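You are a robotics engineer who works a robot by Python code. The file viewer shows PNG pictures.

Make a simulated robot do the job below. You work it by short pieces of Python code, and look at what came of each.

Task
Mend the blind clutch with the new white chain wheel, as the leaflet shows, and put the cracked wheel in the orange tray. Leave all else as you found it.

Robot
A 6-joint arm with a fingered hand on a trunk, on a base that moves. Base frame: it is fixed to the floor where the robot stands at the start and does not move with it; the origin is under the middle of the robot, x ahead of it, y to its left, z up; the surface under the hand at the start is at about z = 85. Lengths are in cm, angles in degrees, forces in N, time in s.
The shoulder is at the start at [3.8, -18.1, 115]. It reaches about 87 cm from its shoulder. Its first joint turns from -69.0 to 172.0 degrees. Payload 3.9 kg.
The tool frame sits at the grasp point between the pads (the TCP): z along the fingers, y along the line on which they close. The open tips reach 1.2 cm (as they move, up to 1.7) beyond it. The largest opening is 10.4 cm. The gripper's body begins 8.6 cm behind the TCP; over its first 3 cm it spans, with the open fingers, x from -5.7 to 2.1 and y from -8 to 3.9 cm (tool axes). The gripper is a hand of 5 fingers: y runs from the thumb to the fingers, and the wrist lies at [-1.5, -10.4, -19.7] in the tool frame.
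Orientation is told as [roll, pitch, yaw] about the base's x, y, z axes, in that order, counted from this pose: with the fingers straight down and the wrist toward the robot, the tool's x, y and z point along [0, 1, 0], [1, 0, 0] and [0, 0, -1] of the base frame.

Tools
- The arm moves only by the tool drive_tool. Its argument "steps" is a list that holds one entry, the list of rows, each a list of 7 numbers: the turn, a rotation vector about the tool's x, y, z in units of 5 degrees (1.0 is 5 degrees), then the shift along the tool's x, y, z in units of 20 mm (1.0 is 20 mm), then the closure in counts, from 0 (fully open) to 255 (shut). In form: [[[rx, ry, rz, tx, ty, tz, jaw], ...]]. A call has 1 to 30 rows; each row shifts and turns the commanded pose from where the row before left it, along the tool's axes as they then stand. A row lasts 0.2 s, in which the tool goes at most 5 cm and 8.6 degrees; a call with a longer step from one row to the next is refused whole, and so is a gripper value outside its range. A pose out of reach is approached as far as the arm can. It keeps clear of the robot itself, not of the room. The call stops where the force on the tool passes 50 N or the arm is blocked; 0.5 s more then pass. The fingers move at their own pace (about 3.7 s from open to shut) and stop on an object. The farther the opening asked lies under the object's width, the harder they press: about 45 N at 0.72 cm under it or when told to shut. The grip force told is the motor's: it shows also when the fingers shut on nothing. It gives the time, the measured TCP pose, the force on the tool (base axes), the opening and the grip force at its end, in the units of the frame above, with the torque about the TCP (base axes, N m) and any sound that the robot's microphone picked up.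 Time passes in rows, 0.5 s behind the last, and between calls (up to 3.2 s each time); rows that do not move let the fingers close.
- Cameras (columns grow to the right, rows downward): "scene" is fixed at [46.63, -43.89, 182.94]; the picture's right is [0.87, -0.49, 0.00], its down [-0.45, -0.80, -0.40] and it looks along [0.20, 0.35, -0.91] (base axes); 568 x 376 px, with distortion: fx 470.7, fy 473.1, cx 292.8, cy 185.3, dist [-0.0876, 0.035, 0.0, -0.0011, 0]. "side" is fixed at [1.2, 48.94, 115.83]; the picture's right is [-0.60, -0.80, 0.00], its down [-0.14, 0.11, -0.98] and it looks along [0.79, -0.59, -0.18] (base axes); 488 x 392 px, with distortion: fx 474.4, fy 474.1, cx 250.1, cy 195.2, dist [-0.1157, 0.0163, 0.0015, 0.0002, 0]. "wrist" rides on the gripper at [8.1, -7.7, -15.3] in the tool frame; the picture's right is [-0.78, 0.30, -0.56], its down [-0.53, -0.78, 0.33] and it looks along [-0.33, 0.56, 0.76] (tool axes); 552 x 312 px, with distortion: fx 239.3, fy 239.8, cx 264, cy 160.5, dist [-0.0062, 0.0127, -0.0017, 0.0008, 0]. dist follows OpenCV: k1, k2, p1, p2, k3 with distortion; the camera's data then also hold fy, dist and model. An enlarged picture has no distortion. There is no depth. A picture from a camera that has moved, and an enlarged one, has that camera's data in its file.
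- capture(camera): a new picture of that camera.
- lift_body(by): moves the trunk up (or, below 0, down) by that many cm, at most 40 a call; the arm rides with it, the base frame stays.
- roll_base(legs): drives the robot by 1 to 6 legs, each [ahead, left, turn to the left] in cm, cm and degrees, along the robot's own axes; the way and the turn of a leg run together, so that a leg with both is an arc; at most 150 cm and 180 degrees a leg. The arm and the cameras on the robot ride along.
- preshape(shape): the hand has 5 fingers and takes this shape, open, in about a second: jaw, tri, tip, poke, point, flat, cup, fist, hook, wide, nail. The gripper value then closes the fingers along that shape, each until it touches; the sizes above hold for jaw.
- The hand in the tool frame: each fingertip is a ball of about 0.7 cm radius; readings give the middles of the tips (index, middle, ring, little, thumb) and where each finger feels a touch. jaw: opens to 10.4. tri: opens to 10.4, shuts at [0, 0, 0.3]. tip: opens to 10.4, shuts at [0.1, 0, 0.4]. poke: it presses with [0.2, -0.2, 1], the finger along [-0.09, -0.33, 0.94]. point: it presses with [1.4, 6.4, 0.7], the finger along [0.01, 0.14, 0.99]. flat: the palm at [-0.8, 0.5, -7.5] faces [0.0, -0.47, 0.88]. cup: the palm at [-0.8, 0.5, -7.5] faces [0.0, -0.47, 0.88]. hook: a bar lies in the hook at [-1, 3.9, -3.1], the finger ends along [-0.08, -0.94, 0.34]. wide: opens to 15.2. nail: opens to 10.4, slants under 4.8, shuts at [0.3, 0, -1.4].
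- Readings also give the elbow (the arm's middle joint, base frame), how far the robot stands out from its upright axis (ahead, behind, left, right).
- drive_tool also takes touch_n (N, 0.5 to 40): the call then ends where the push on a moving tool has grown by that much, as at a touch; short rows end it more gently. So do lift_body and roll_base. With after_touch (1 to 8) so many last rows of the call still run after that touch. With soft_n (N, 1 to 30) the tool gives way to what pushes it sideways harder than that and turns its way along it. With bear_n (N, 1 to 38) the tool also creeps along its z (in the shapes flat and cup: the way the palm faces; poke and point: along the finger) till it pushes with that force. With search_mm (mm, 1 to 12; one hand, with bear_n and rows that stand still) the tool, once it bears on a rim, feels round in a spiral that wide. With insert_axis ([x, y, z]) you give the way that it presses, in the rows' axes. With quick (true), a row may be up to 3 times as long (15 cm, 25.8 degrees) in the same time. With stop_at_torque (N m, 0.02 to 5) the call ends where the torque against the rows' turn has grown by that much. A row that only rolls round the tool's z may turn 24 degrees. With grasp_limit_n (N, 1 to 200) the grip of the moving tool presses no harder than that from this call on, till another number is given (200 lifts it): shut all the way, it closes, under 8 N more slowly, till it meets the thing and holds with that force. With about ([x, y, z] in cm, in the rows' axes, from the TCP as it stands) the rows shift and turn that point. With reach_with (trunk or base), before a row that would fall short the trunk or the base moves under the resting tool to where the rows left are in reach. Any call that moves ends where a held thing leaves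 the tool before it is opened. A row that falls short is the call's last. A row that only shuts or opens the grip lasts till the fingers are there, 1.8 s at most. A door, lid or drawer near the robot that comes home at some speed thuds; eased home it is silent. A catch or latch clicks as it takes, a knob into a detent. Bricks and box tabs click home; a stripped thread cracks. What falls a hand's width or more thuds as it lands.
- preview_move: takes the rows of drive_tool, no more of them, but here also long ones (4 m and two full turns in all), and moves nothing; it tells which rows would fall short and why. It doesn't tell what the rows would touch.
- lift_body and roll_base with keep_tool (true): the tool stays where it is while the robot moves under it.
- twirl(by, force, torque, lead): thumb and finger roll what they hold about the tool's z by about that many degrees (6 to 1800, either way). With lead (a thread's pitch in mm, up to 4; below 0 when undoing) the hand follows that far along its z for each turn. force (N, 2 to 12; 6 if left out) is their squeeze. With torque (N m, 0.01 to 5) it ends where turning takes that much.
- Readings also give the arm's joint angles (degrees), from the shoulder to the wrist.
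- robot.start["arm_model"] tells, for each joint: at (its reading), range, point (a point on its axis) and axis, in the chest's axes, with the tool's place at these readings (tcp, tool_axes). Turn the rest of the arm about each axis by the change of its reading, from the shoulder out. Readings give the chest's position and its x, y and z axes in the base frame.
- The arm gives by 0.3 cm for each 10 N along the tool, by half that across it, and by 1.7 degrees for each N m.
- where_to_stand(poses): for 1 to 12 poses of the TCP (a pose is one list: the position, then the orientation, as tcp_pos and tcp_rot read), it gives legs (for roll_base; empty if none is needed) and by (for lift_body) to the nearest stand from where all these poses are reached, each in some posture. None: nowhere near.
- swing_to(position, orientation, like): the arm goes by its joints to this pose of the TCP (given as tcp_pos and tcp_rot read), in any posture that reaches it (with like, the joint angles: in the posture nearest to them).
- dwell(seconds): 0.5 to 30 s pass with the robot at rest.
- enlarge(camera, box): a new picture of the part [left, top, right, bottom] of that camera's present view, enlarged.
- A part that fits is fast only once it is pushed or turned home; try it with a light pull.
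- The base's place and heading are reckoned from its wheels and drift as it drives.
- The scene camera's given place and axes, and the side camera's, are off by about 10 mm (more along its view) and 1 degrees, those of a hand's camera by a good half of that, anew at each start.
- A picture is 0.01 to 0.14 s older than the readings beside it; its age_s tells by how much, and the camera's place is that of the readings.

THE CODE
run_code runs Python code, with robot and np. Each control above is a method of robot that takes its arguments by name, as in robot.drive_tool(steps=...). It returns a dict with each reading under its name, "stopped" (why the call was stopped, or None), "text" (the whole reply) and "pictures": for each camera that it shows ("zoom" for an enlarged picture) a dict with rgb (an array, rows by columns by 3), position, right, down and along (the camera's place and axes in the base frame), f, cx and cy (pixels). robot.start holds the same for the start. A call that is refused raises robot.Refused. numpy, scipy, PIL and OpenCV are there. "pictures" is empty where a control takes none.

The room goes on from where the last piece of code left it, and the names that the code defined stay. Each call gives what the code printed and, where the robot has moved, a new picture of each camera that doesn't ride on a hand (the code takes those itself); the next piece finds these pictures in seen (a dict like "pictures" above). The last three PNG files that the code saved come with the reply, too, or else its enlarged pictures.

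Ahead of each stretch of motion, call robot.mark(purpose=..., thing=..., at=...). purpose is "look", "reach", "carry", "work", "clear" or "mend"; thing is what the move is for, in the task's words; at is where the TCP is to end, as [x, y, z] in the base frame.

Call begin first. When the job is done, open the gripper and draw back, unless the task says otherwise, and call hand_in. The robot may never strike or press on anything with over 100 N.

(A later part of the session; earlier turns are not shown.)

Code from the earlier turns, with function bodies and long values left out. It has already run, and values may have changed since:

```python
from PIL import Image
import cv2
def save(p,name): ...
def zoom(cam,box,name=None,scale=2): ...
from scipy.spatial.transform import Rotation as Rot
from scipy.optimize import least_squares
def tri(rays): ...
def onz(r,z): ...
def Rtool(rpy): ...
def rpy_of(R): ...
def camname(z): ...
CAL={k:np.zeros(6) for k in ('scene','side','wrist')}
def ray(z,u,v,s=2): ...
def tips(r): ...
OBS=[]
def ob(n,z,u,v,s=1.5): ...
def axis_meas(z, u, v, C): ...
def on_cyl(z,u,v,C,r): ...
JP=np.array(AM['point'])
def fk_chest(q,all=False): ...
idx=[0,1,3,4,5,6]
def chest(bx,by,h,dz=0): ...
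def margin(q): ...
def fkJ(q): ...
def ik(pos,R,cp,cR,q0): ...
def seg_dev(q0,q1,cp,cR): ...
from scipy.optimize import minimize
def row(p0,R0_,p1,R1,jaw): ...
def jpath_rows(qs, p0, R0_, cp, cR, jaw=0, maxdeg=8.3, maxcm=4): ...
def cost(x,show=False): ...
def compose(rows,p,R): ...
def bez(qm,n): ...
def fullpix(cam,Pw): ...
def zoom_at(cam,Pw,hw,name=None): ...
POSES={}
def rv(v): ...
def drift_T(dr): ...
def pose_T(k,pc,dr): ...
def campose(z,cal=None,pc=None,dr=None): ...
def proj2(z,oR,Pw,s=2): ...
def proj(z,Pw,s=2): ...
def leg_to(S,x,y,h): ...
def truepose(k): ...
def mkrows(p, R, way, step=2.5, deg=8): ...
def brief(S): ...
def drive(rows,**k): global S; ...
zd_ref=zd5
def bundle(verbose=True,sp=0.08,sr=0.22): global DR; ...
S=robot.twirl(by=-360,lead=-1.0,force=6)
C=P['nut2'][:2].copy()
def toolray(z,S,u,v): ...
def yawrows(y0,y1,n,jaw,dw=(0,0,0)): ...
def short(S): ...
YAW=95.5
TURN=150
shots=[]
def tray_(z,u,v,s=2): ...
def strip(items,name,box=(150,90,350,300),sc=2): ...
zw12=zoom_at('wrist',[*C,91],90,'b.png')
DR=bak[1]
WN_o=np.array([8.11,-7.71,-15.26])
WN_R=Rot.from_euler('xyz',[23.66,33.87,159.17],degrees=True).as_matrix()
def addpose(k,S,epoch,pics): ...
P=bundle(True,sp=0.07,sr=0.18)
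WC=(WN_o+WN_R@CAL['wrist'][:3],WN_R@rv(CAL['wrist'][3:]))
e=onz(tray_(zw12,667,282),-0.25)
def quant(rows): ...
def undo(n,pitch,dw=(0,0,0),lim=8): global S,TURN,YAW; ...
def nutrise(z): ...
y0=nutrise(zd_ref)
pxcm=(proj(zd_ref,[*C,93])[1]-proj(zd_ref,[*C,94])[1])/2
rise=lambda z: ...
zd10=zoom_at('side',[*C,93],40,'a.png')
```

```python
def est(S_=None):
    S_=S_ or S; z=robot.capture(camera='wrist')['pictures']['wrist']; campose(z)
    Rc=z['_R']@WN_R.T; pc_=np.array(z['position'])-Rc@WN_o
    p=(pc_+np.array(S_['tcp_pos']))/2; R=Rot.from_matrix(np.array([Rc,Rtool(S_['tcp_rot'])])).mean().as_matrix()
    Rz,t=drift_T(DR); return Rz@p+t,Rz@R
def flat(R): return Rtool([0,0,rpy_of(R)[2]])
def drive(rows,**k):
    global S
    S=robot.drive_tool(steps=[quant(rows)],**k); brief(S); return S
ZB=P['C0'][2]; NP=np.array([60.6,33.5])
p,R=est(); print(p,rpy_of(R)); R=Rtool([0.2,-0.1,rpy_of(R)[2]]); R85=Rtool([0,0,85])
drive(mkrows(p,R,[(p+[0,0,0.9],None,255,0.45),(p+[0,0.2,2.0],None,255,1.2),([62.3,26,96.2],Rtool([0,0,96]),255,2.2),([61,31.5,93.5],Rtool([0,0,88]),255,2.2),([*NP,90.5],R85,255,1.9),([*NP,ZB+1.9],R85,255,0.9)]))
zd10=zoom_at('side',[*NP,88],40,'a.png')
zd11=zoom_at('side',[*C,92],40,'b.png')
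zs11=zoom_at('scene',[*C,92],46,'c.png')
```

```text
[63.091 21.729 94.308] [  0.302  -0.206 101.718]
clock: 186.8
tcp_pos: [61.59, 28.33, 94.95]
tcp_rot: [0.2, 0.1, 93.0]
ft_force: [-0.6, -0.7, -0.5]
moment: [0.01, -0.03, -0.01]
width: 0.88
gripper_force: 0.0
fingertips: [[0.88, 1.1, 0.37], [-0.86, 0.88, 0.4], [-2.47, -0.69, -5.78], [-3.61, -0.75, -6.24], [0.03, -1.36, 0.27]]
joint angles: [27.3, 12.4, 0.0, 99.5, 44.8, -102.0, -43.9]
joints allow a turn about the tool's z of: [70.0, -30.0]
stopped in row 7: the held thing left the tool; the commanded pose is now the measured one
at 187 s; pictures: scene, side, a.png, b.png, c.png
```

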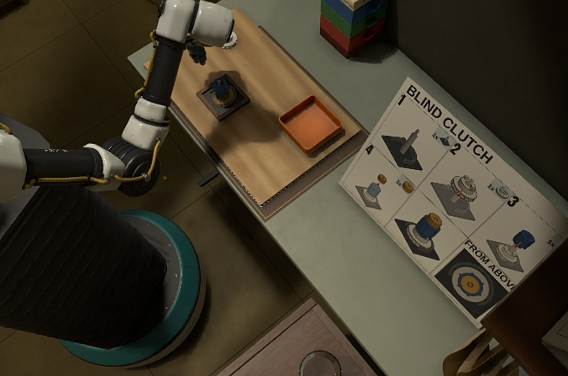

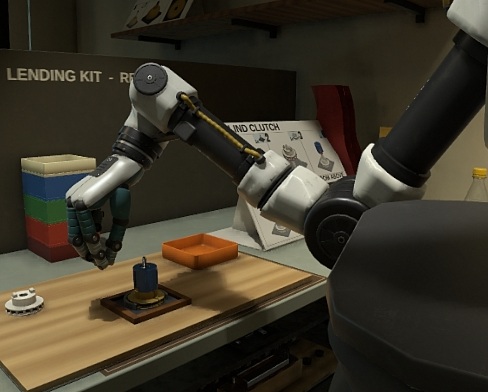

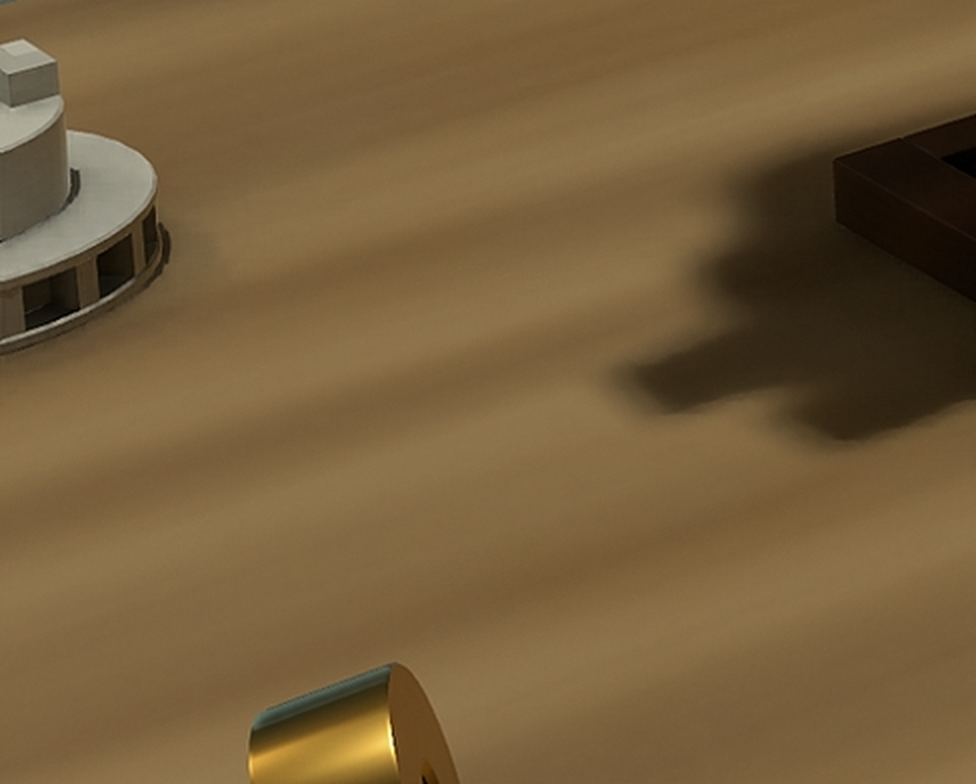

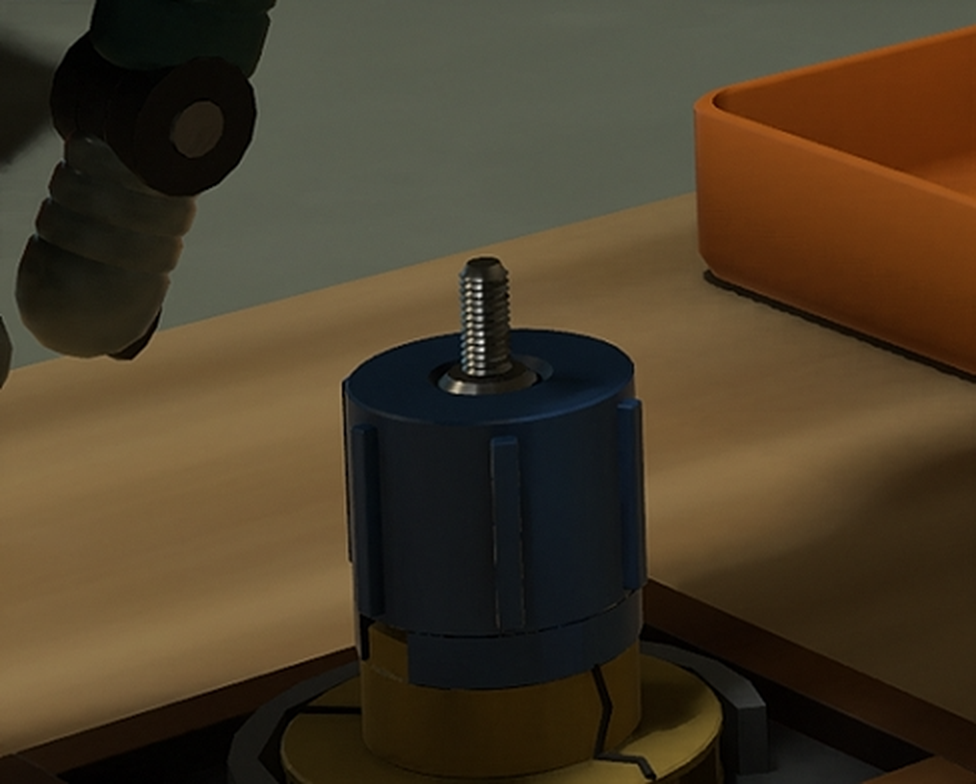

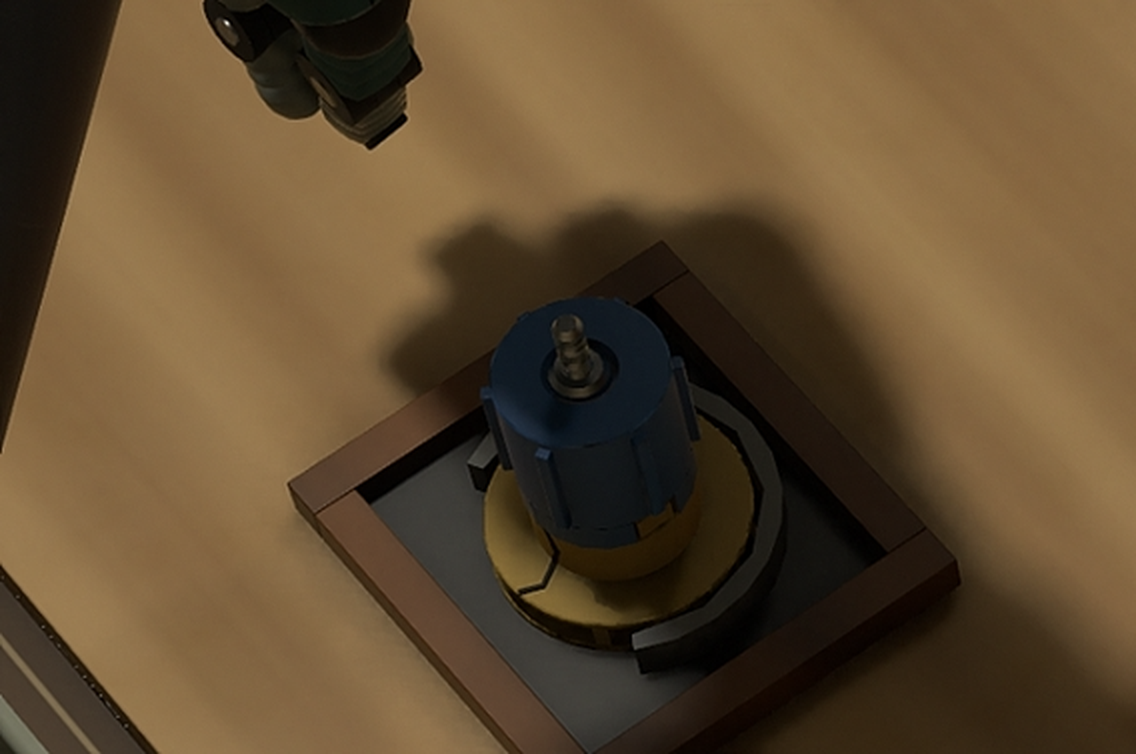

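```python
zf=zoom('scene',[120,148,210,208],'a.png')
zf2=zoom('scene',[0,0,400,265],'b.png')
zf3=zoom('wrist',[0,0,552,312],'c.png')
```

```text
at 190 s; pictures: a.png, b.png, c.png
```

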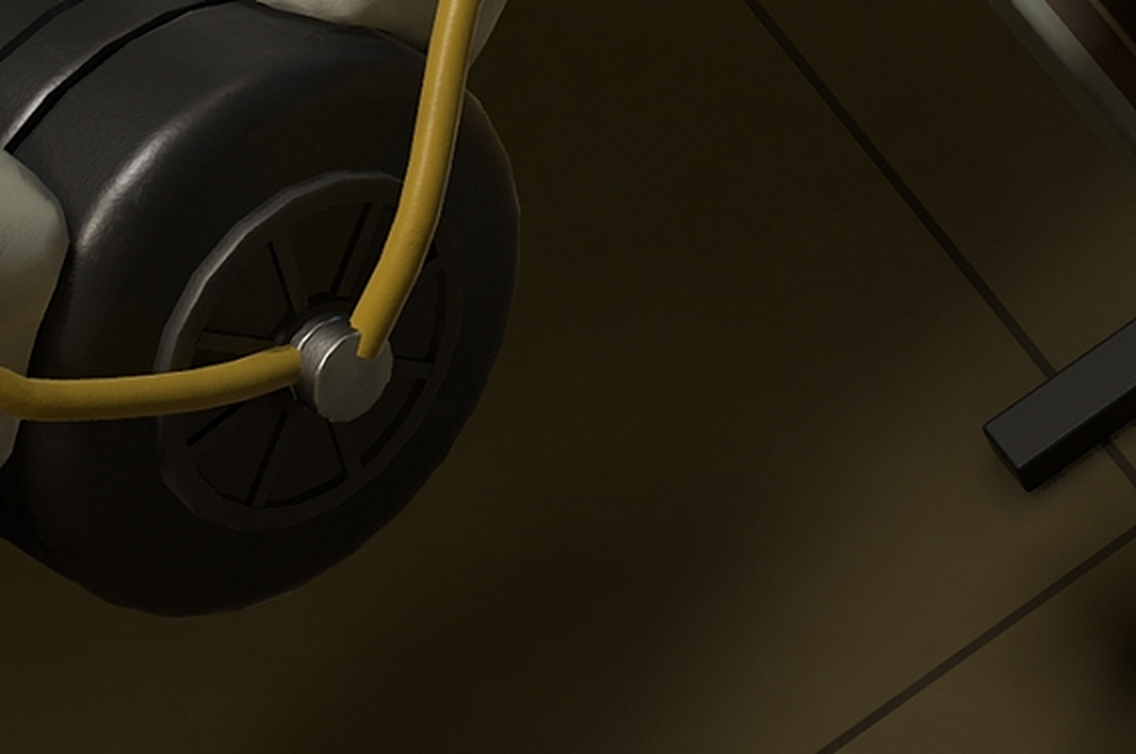

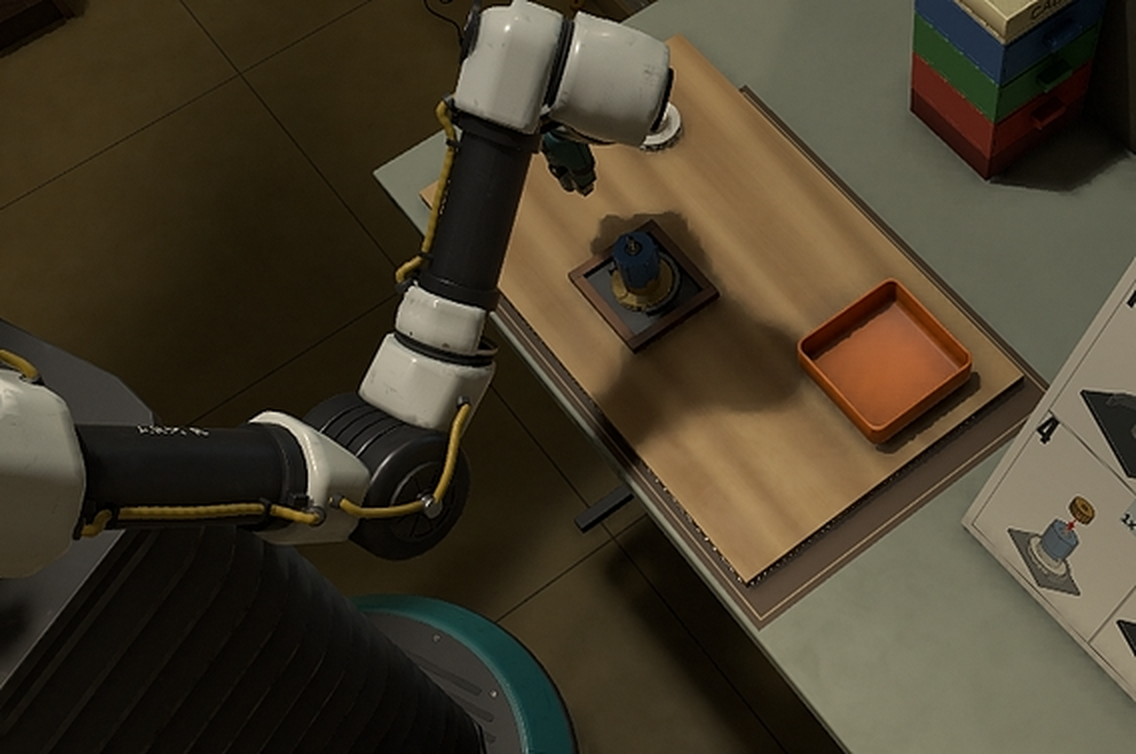

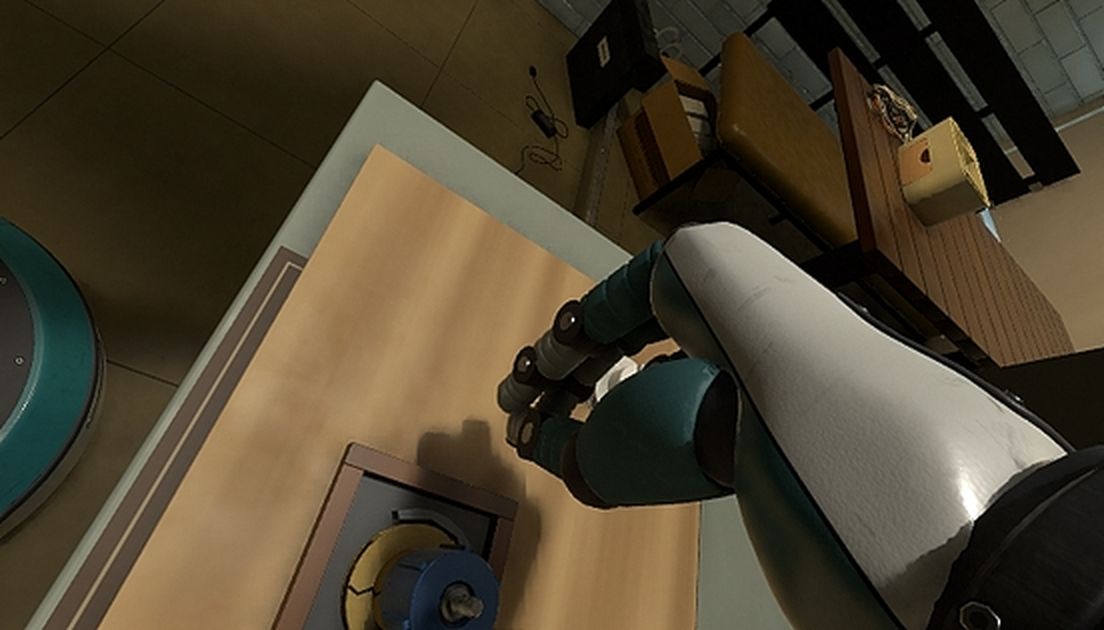

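```python
prev=seen['scene']['rgb'].copy()
def gam(a,g=0.55): return np.clip((a/255.)**g*255,0,255).astype(np.uint8)
now=robot.capture(camera='scene')['pictures']['scene']
Image.fromarray(gam(np.hstack([prev[:,:330],now['rgb'][:,:330]]))).resize((1650,940),Image.LANCZOS).save('a.png')
t=[zoom('scene',b)['rgb'] for b in ([0,0,150,100],[100,0,250,100],[0,80,150,180],[170,190,350,376])]
Image.fromarray(gam(np.vstack([np.hstack(t[:2]),np.hstack(t[2:])]))).save('b.png')
t=[zoom('wrist',b)['rgb'] for b in ([0,0,180,102],[160,0,340,102],[0,90,180,192],[0,190,180,312])]
Image.fromarray(gam(np.vstack([np.hstack(t[:2]),np.hstack(t[2:])]))).save('c.png')
print([onz(ray(zf2,473,507),z) for z in (0,30,60)], onz(ray(zd10,350,775),87.6))
```

```text
[array([36.148, 57.974,  0.   ]), array([37.95 , 41.187, 30.   ]), array([39.752, 24.399, 60.   ])] [53.524 37.1   87.6  ]
at 190 s; pictures: a.png, b.png, c.png
```

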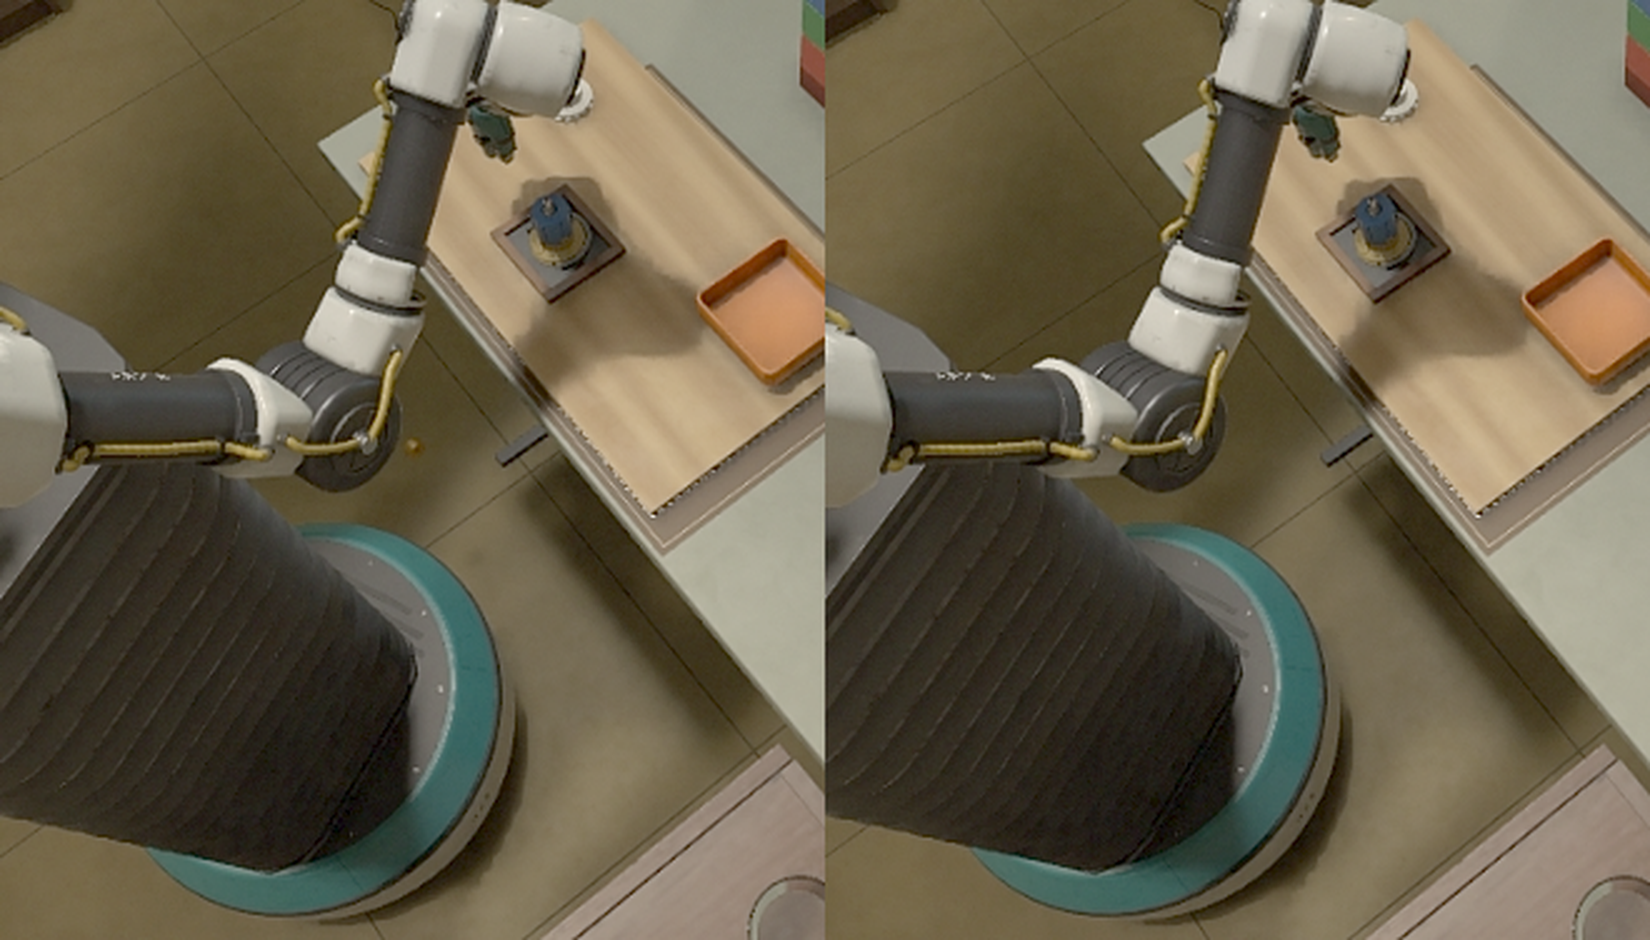

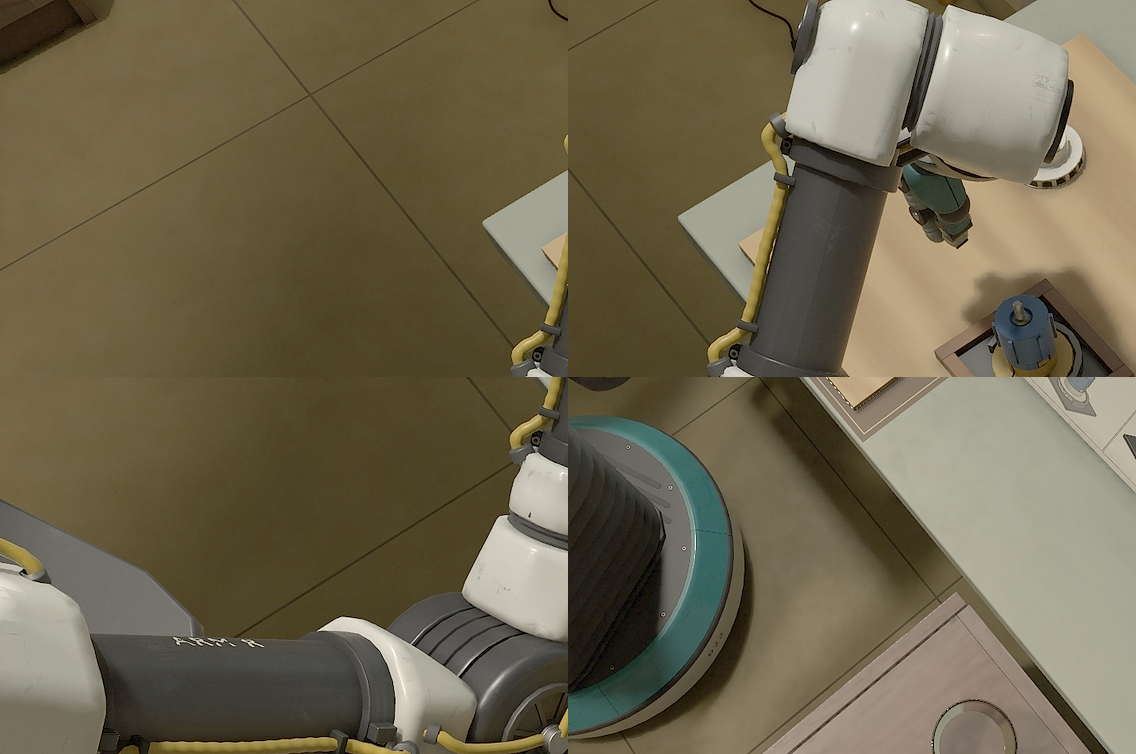

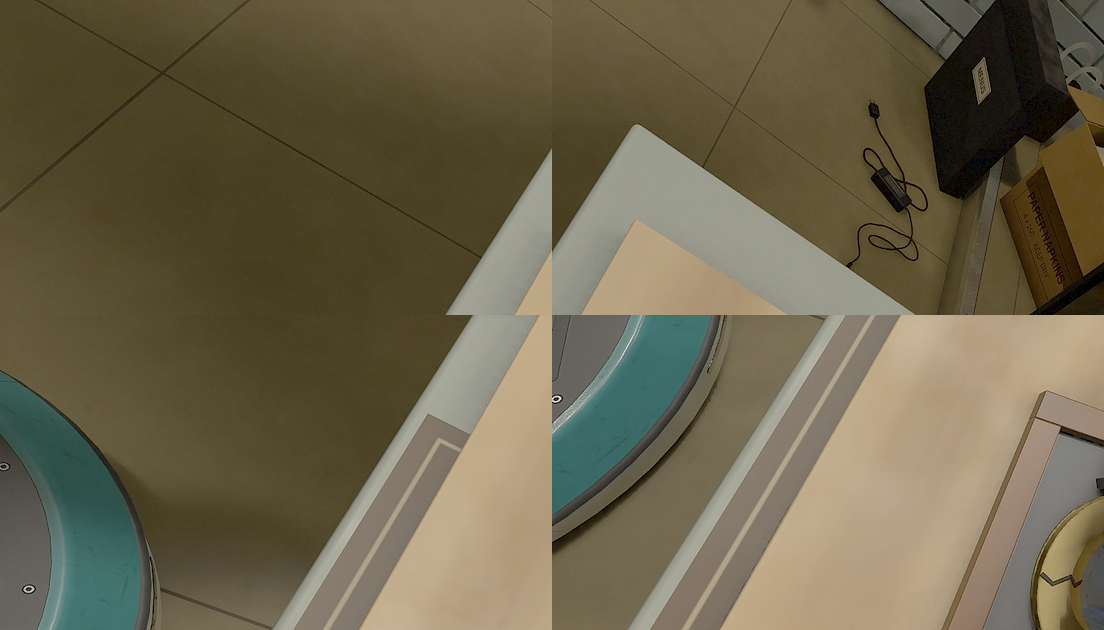

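```python
# floor ortho map
xs=np.arange(110,-90,-0.4); ys=np.arange(170,-50,-0.4); X,Y=np.meshgrid(xs,ys,indexing='ij'); G=np.stack([X,Y,np.zeros_like(X)],-1)
def ortho(z):
    o,Rc=campose(z); q=(G-o)@Rc; uv=proj2(z,(o,Rc),G,1).astype(np.float32); uv[q[...,2]<1]=-10
    im=cv2.remap(gam(z['rgb']),uv[...,0],uv[...,1],cv2.INTER_LINEAR)
    for x in range(-80,111,20): r_=int((110-x)/0.4); cv2.putText(im,str(x),(0,r_),0,0.4,(255,255,0))
    for y in range(-40,171,20): c_=int((170-y)/0.4); cv2.putText(im,str(y),(c_,10),0,0.4,(0,255,255))
    bx,by,_=S['robot x, y, heading']; cv2.circle(im,(int((170-by)/0.4),int((110-bx)/0.4)),71,(255,0,0),1)
    return im
zfull=zoom('scene',[0,0,568,376])
Image.fromarray(np.hstack([ortho(zfull),ortho(zf3)])).save('a.png')
def negreach(x):
    q=np.zeros(7); q[idx]=[0,0,*x]; return -np.linalg.norm(fkJ(q)[0]-JP[1])
best=min((minimize(negreach,[5,a,b,c],bounds=[(2,144),(-164,164),(-115,115),(-172,172)]) for a in (-90,0,90) for b in (-10,10) for c in (-90,0,90)),key=lambda s:s.fun); print(best.fun,best.x)
for z in (1,3,5,8,12):
    for rpy in ([0,0,0],[0,25,0]):
        print(z,rpy,robot.where_to_stand(poses=[[10,70,z]+rpy])['text'].replace('\n',' '))
```

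```text
-87.16129821111255 [  19.116   90.055    0.036 -112.863]
1 [0, 0, 0] legs: None by: None
1 [0, 25, 0] legs: None by: None
3 [0, 0, 0] legs: None by: None
3 [0, 25, 0] legs: None by: None
5 [0, 0, 0] legs: None by: None
5 [0, 25, 0] legs: None by: None
8 [0, 0, 0] legs: None by: None
8 [0, 25, 0] legs: None by: None
12 [0, 0, 0] legs: None by: None
12 [0, 25, 0] legs: None by: None
at 190 s; pictures: scene, side, a.png
```

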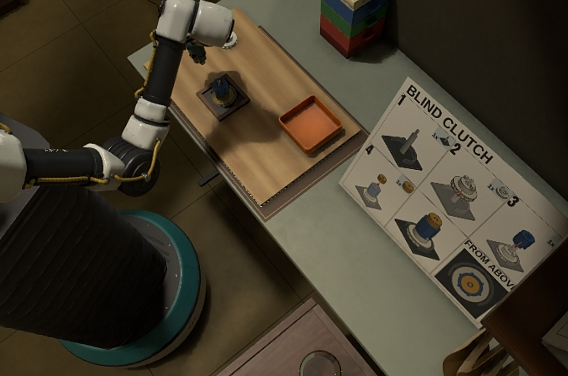

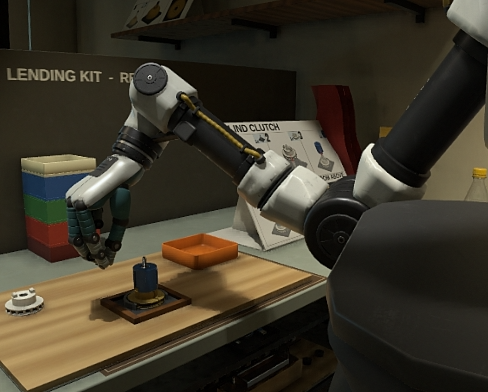

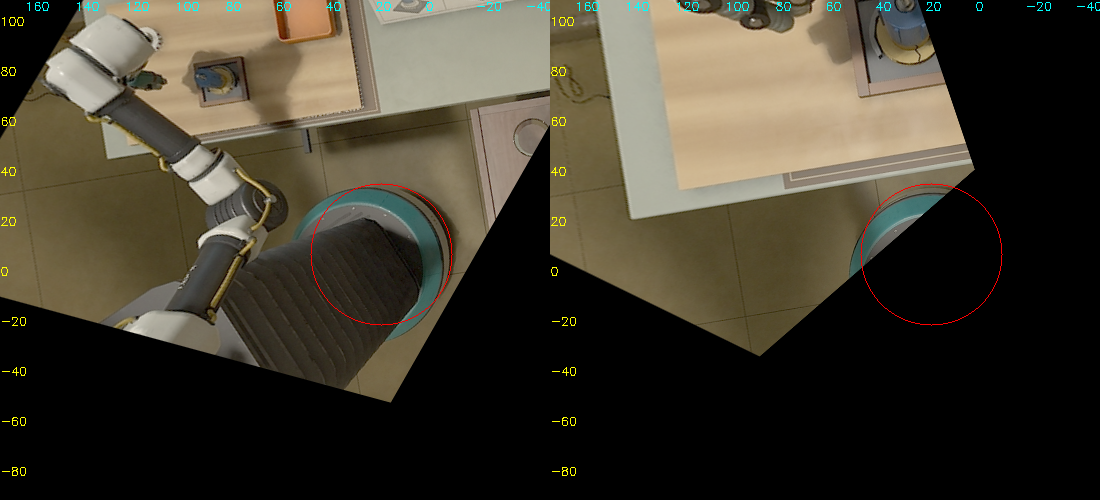

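```python
bx,by,bh=S['robot x, y, heading']
def chest_low(tilt=16,cx=5.5,z=89.7):
    Rz=rv([0,0,bh]); return np.array([bx,by,0])+Rz@[cx,0,z],Rz@rv([0,tilt,0])
cpl,cRl=chest_low()
p0,R0_=np.array(S['tcp_pos']),Rtool(S['tcp_rot'])
for q in ([14,10,0,19,90,0,-113],[18,14,0,19,90,0,-113],[22,14,0,3,0,0,-100],[24,18,0,19,90,0,-113]):
    p,Rt,J,pts=fkJ(np.array(q,float)); pw=cpl+cRl@p; Rw=cRl@Rt; print(q,pw,np.linalg.norm(pw[:2]-[bx,by]),rpy_of(Rw))
    for dz in (0,2,4,7,10,15,20):
        t=robot.where_to_stand(poses=[(pw+[0,0,dz]).tolist()+rpy_of(Rw).tolist()])['text'].replace('\n',' ')
        t2=robot.preview_move(steps=[[[float(x) for x in row(p0,R0_,pw+[0,0,dz],Rw,0)]]])['text'].split('\n')[0]
        print('  z',round(pw[2]+dz,1),t,'|',t2[t2.find('degrees')+8:][:150])
```

```text
[14, 10, 0, 19, 90, 0, -113] [38.107 -2.661  3.084] 36.039788047897645 [-17.443  24.067  49.077]
  z 3.1 legs: None by: None |  no clear posture reaches the last pose from here; with reach_with the robot looks for a place from which the rows are in reach)
  z 5.1 legs: None by: None |  no clear posture reaches the last pose from here; with reach_with the robot looks for a place from which the rows are in reach)
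  z 7.1 legs: None by: None |  no clear posture reaches the last pose from here; with reach_with the robot looks for a place from which the rows are in reach)
  z 10.1 legs: None by: None |  the last pose is in reach with the trunk moved by -35.0 cm; with reach_with the robot looks for a place from which the rows are in reach)
  z 13.1 legs: None by: None |  the last pose is in reach with the trunk moved by -35.0 cm; with reach_with the robot looks for a place from which the rows are in reach)
  z 18.1 legs: [] by: -30.0 |  the last pose is in reach with the trunk moved by -30.0 cm; with reach_with the robot looks for a place from which the rows are in reach)
  z 23.1 legs: [] by: -30.0 |  the last pose is in reach with the trunk moved by -25.0 cm; with reach_with the robot looks for a place from which the rows are in reach)
[18, 14, 0, 19, 90, 0, -113] [46.305 -4.377  4.902] 43.9159190905981 [-22.744  21.225  47.027]
  z 4.9 legs: None by: None |  no clear posture reaches the last pose from here; with reach_with the robot looks for a place from which the rows are in reach)
  z 6.9 legs: None by: None |  the last pose is in reach with the trunk moved by -35.0 cm; with reach_with the robot looks for a place from which the rows are in reach)
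  z 8.9 legs: None by: None |  no clear posture reaches the last pose from here; with reach_with the robot looks for a place from which the rows are in reach)
  z 11.9 legs: None by: None |  the last pose is in reach with the trunk moved by -35.0 cm; with reach_with the robot looks for a place from which the rows are in reach)
  z 14.9 legs: [[0.0, -7.5, 0.0]] by: -30.0 |  the last pose is in reach with the trunk moved by -35.0 cm; with reach_with the robot looks for a place from which the rows are in reach)
  z 19.9 legs: [[7.5, -7.5, 0.0]] by: -30.0 |  the last pose is in reach with the trunk moved by -30.0 cm; with reach_with the robot looks for a place from which the rows are in reach)
  z 24.9 legs: [] by: -30.0 |  the last pose is in reach with the trunk moved by -25.0 cm; with reach_with the robot looks for a place from which the rows are in reach)
[22, 14, 0, 3, 0, 0, -100] [ 51.088 -12.373   8.838] 52.237432175478204 [-10.586  51.99  125.329]
  z 8.8 legs: None by: None |  no clear posture reaches the last pose from here; with reach_with the robot looks for a place from which the rows are in reach)
  z 10.8 legs: None by: None |  the last pose is in reach with the trunk moved by -35.0 cm; with reach_with the robot looks for a place from which the rows are in reach)
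  z 12.8 legs: None by: None |  the last pose is in reach with the trunk moved by -35.0 cm; with reach_with the robot looks for a place from which the rows are in reach)
  z 15.8 legs: None by: None |  the last pose is in reach with the trunk moved by -35.0 cm; with reach_with the robot looks for a place from which the rows are in reach)
  z 18.8 legs: [[7.5, -7.5, 0.0]] by: -30.0 |  the last pose is in reach with the trunk moved by -35.0 cm; with reach_with the robot looks for a place from which the rows are in reach)
  z 23.8 legs: [[7.5, -7.5, 0.0]] by: -30.0 |  the last pose is in reach with the trunk moved by -30.0 cm; with reach_with the robot looks for a place from which the rows are in reach)
  z 28.8 legs: [[0.0, -7.5, 0.0]] by: -30.0 |  the last pose is in reach with the trunk moved by -25.0 cm; with reach_with the robot looks for a place from which the rows are in reach)
[24, 18, 0, 19, 90, 0, -113] [56.582 -4.609  8.157] 53.179176605605896 [-28.246  16.252  44.902]
  z 8.2 legs: None by: None |  no clear posture reaches the last pose from here; with reach_with the robot looks for a place from which the rows are in reach)
  z 10.2 legs: None by: None |  the last pose is in reach with the trunk moved by -35.0 cm; with reach_with the robot looks for a place from which the rows are in reach)
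  z 12.2 legs: None by: None |  no clear posture reaches the last pose from here; with reach_with the robot looks for a place from which the rows are in reach)
  z 15.2 legs: None by: None |  the last pose is in reach with the trunk moved by -35.0 cm; with reach_with the robot looks for a place from which the rows are in reach)
  z 18.2 legs: [[7.5, -15.0, 0.0]] by: -30.0 |  the last pose is in reach with the trunk moved by -35.0 cm; with reach_with the robot looks for a place from which the rows are in reach)
  z 23.2 legs: [[15.0, -15.0, 0.0]] by: -30.0 |  the last pose is in reach with the trunk moved by -30.0 cm; with reach_with the robot looks for a place from which the rows are in reach)
  z 28.2 legs: [[0.0, -7.5, 0.0]] by: -30.0 |  the last pose is in reach with the trunk moved by -25.0 cm; with reach_with the robot looks for a place from which the rows are in reach)
at 190 s; pictures: scene, side
```

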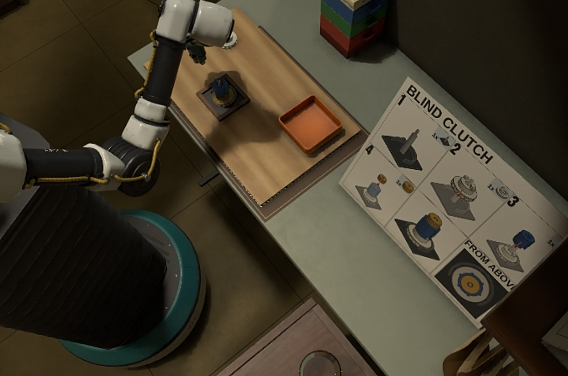

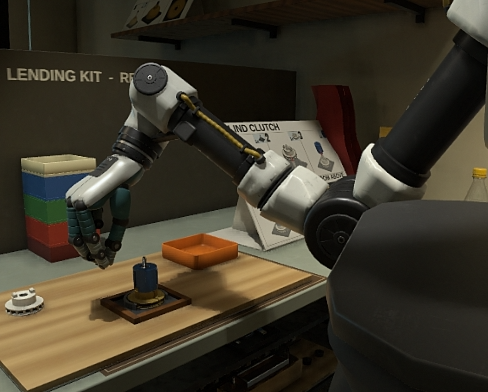

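```python
st=tri([ray(zd11,484,263),ray(zs11,567,324)]); sl=tri([ray(zd11,489,374),ray(zs11,580,369)]); print('stud',st,'sleeve',sl)
C=st[0][:2].copy()
print('ribs',[on_cyl(zd11,u,v,sl[0][:2],1.95) for u,v in [(506,443),(631,403),(360,430)]],[on_cyl(zs11,u,v,sl[0][:2],1.95) for u,v in [(542,458),(640,447)]])
p,R=est(); R71=Rtool([0,0,71])
robot.mark(purpose='reach',thing='blue sleeve of the blind clutch',at=[62.9,21.75,91.3])
drive(mkrows(p,R,[(p+[0.2,-0.8,1.3],Rtool([0,0,88]),125,0.8),([*C,96],R71,125,1.0),([*C,94.2],R71,125,0.9)]))
zd12=zoom_at('side',[*C,92.5],42,'a.png')
zw13=zoom_at('wrist',[*C,89.5],120,'b.png'); print({n:proj(zw13,P[n]).round(0).tolist() for n in ('A','C','D')},proj(zw13,st[0]))
zs13=zoom('scene',[60,60,290,260]); Image.fromarray(gam(zs13['rgb'])).resize((1136,754)).save('c.png')
```

```text
stud (array([63.106, 21.72 , 93.594]), [0.0, 0.0]) sleeve (array([63.113, 21.709, 92.158]), [0.01, 0.01])
ribs [(161.2, 91.936), (-143.5, 91.988), (103.8, 91.962)] [(-139.4, 91.904), (-82.2, 91.807)]
clock: 192.7
tcp_pos: [63.07, 21.8, 94.27]
tcp_rot: [0.2, 0.0, 70.9]
ft_force: [-0.3, 0.1, -0.1]
moment: [0.0, -0.01, -0.03]
width: 5.24
gripper_force: 0.0
fingertips: [[0.86, 3.24, 0.45], [-0.8, 3.43, 0.46], [-2.53, -0.8, -5.49], [-3.59, -0.84, -6.2], [-0.05, -3.42, 0.27]]
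joint angles: [16.4, 23.5, 0.0, 109.5, 44.0, -90.0, -23.4]
joints allow a turn about the tool's z of: [140.0, -50.0]
{'A': [655.0, 124.0], 'C': [281.0, 624.0], 'D': [285.0, 95.0]} [663.678 277.951]
at 193 s; pictures: scene, side, a.png, b.png, c.png
```

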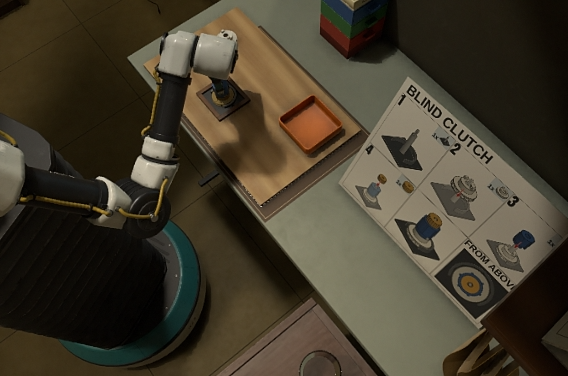

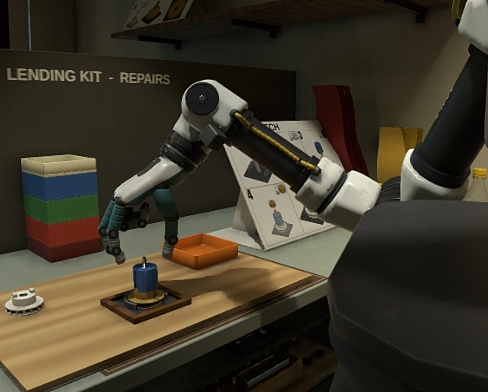

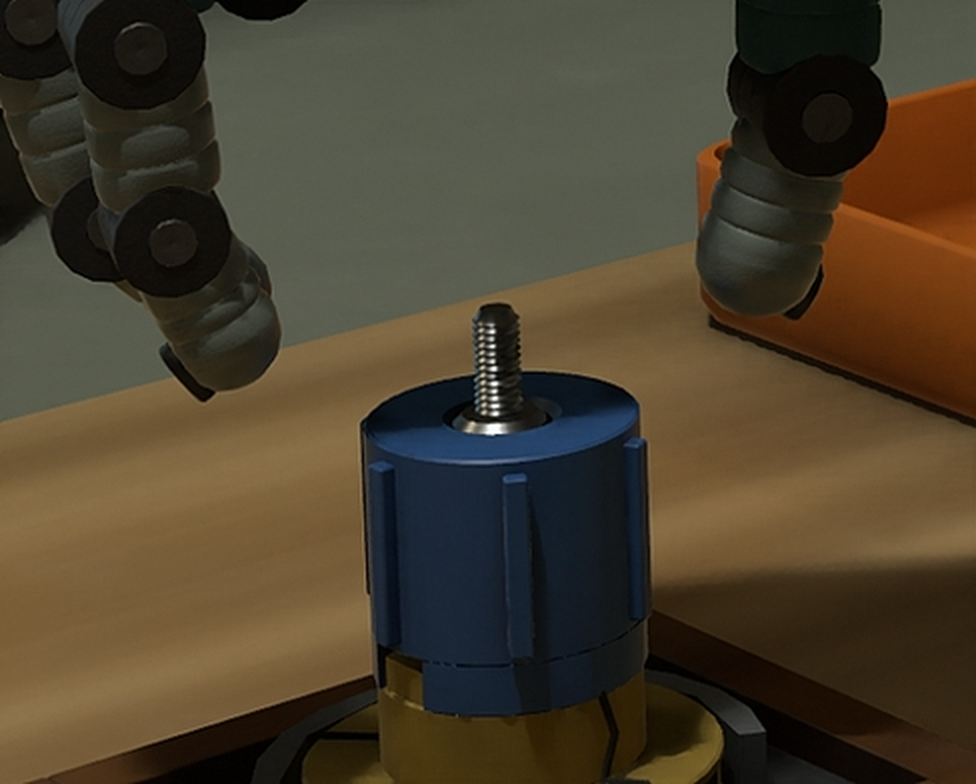

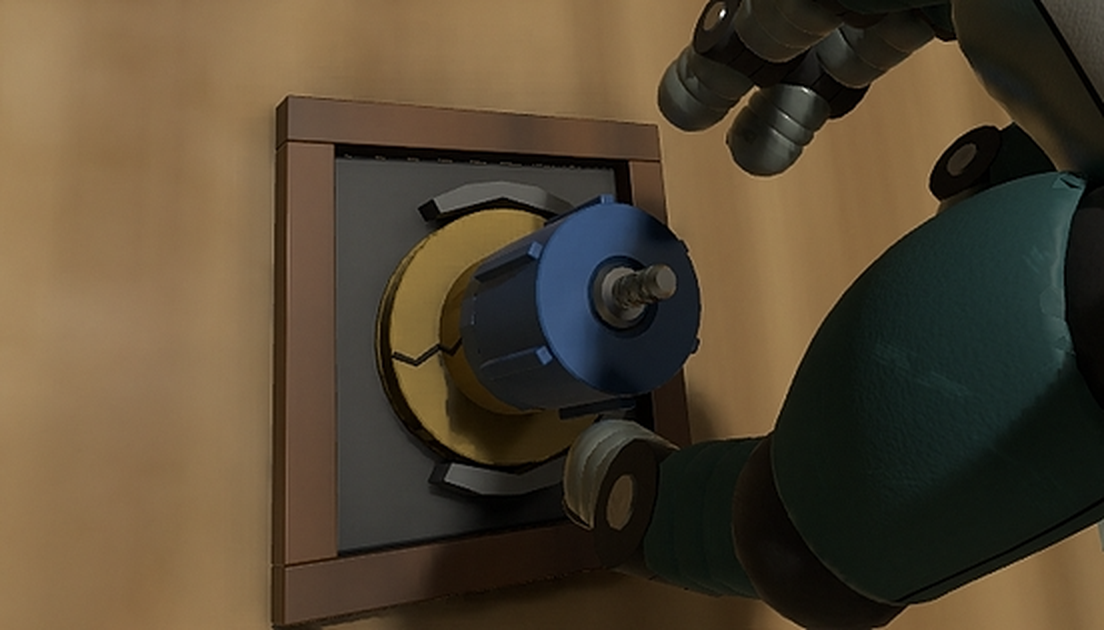

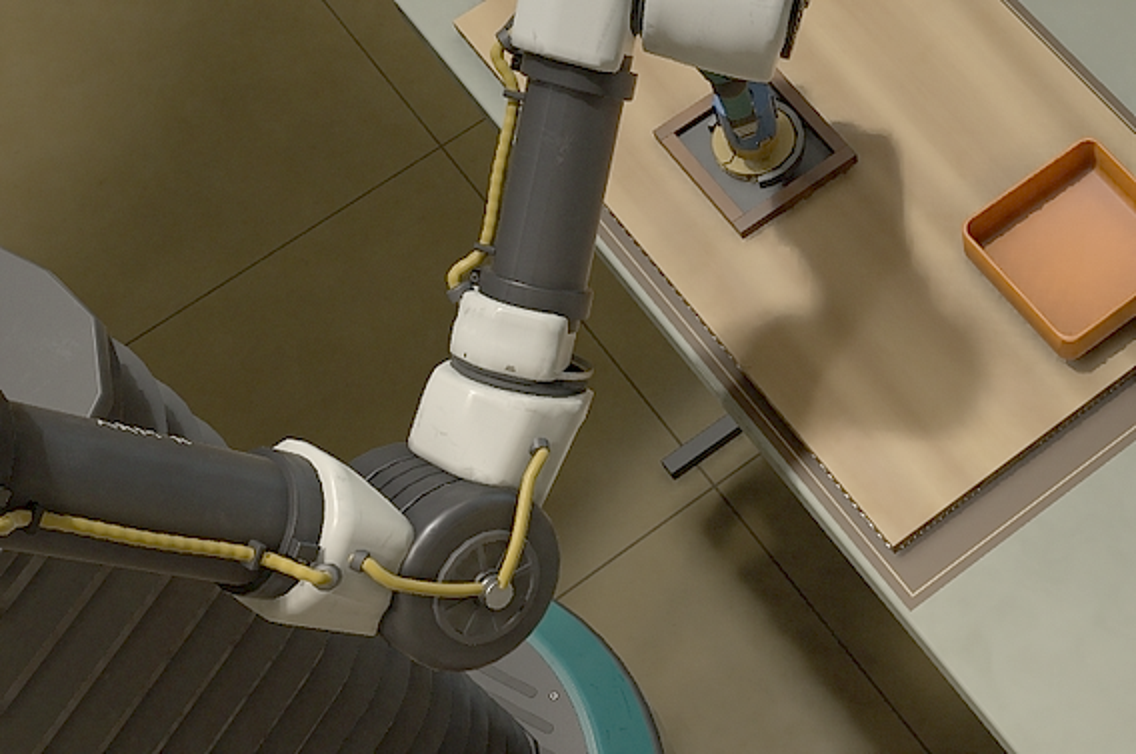

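```python
def wcam(p,R): return p+R@WC[0],R@WC[1]
def fitpose(wobs,tobs=(),prior=None,sp=0.07,sr=0.18):
    p0,R0_=prior or est()
    def f(x):
        p=p0+x[:3];R=rv(x[3:])@R0_; r=[x/[sp,sp,sp,sr,sr,sr]]
        for z,Pw,u,v in wobs: r.append((proj2(z,wcam(p,R),Pw)-[u,v])/1.3)
        for z,t,u,v in tobs: r.append((proj(z,p+R@np.array(t))-[u,v])/4)
        return np.concatenate(r)
    s=least_squares(f,np.zeros(6)); p=p0+s.x[:3];R=rv(s.x[3:])@R0_
    print('pose',p,rpy_of(R),'corr',s.x,'res',s.fun[6:].round(1)); return p,R
ST=st[0].copy()
p,R=fitpose([(zw13,P['A'],657,125),(zw13,P['C'],284,625),(zw13,P['D'],288,96),(zw13,ST,662,282)],[(zd12,[0.85,3.3,0.4],226,336),(zd12,[0,-3.42,0.28],757,255)])
drive(mkrows(p,R,[([*C,91.15],R71,125,1.0)])+[[0,0,0,0,0,0,125],[0,0,0,0,0,0,255],[0,0,0,0,0,0,255]],grasp_limit_n=12)
g0=zoom_at('side',[*C,92],42)
robot.mark(purpose='carry',thing='blue sleeve of the blind clutch',at=[74.4,24.5,88.6])
drive([[0,0,0,0,0,-0.2,255]]*4,touch_n=5)
g1=zoom_at('side',[*C,92],42); strip([(0,g0),(0,g1)],'a.png',box=(60,20,430,392))
zw14=zoom_at('wrist',[*C,92],90,'b.png')
```

```text
pose [63.205 21.767 94.245] [ 0.272  0.188 70.778] corr [-0.026 -0.014  0.015 -0.179  0.145  0.033] res [-0.1  0.2 -0.7 -0.  -0.7  0.5  1.5 -0.7  0.4 -0.9 -0.6  0.2]
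clock: 195.9
tcp_pos: [62.78, 21.78, 91.31]
tcp_rot: [-0.3, -0.4, 71.4]
ft_force: [-0.6, 1.6, 0.3]
mean force: [-0.42, 0.82, -0.07]
moment: [0.02, 0.01, -0.04]
width: 2.91
gripper_force: 12.1
fingertips: [[0.94, 2.13, 0.45], [-0.91, 1.88, 0.32], [-2.4, -0.73, -6.15], [-3.62, -0.74, -6.81], [0.15, -2.44, 0.28]]
touch: [[0.61, 1.56, 0.39], [-0.98, 1.66, 0.21], -, -, [-0.08, -1.98, 0.36]]
joint angles: [14.0, 22.1, 0.0, 106.9, 42.6, -85.8, -27.0]
joints allow a turn about the tool's z of: [150.0, -60.0]
clock: 197.0
tcp_pos: [62.79, 21.64, 92.8]
tcp_rot: [-0.3, -0.4, 71.4]
ft_force: [-0.3, 2.0, -0.4]
moment: [0.02, 0.01, -0.02]
width: 2.87
gripper_force: 7.8
fingertips: [[0.88, 2.01, 0.38], [-0.8, 1.96, 0.4], [-2.47, -0.54, -6.52], [-3.66, -0.49, -7.18], [-0.05, -2.32, 0.35]]
touch: [[0.72, 1.62, 0.43], [-0.97, 1.57, 0.35], -, -, [-0.27, -1.86, 0.32]]
joint angles: [14.9, 23.1, 0.0, 108.5, 43.6, -87.5, -25.4]
joints allow a turn about the tool's z of: [140.0, -50.0]
at 197 s; pictures: scene, side, a.png, b.png
```

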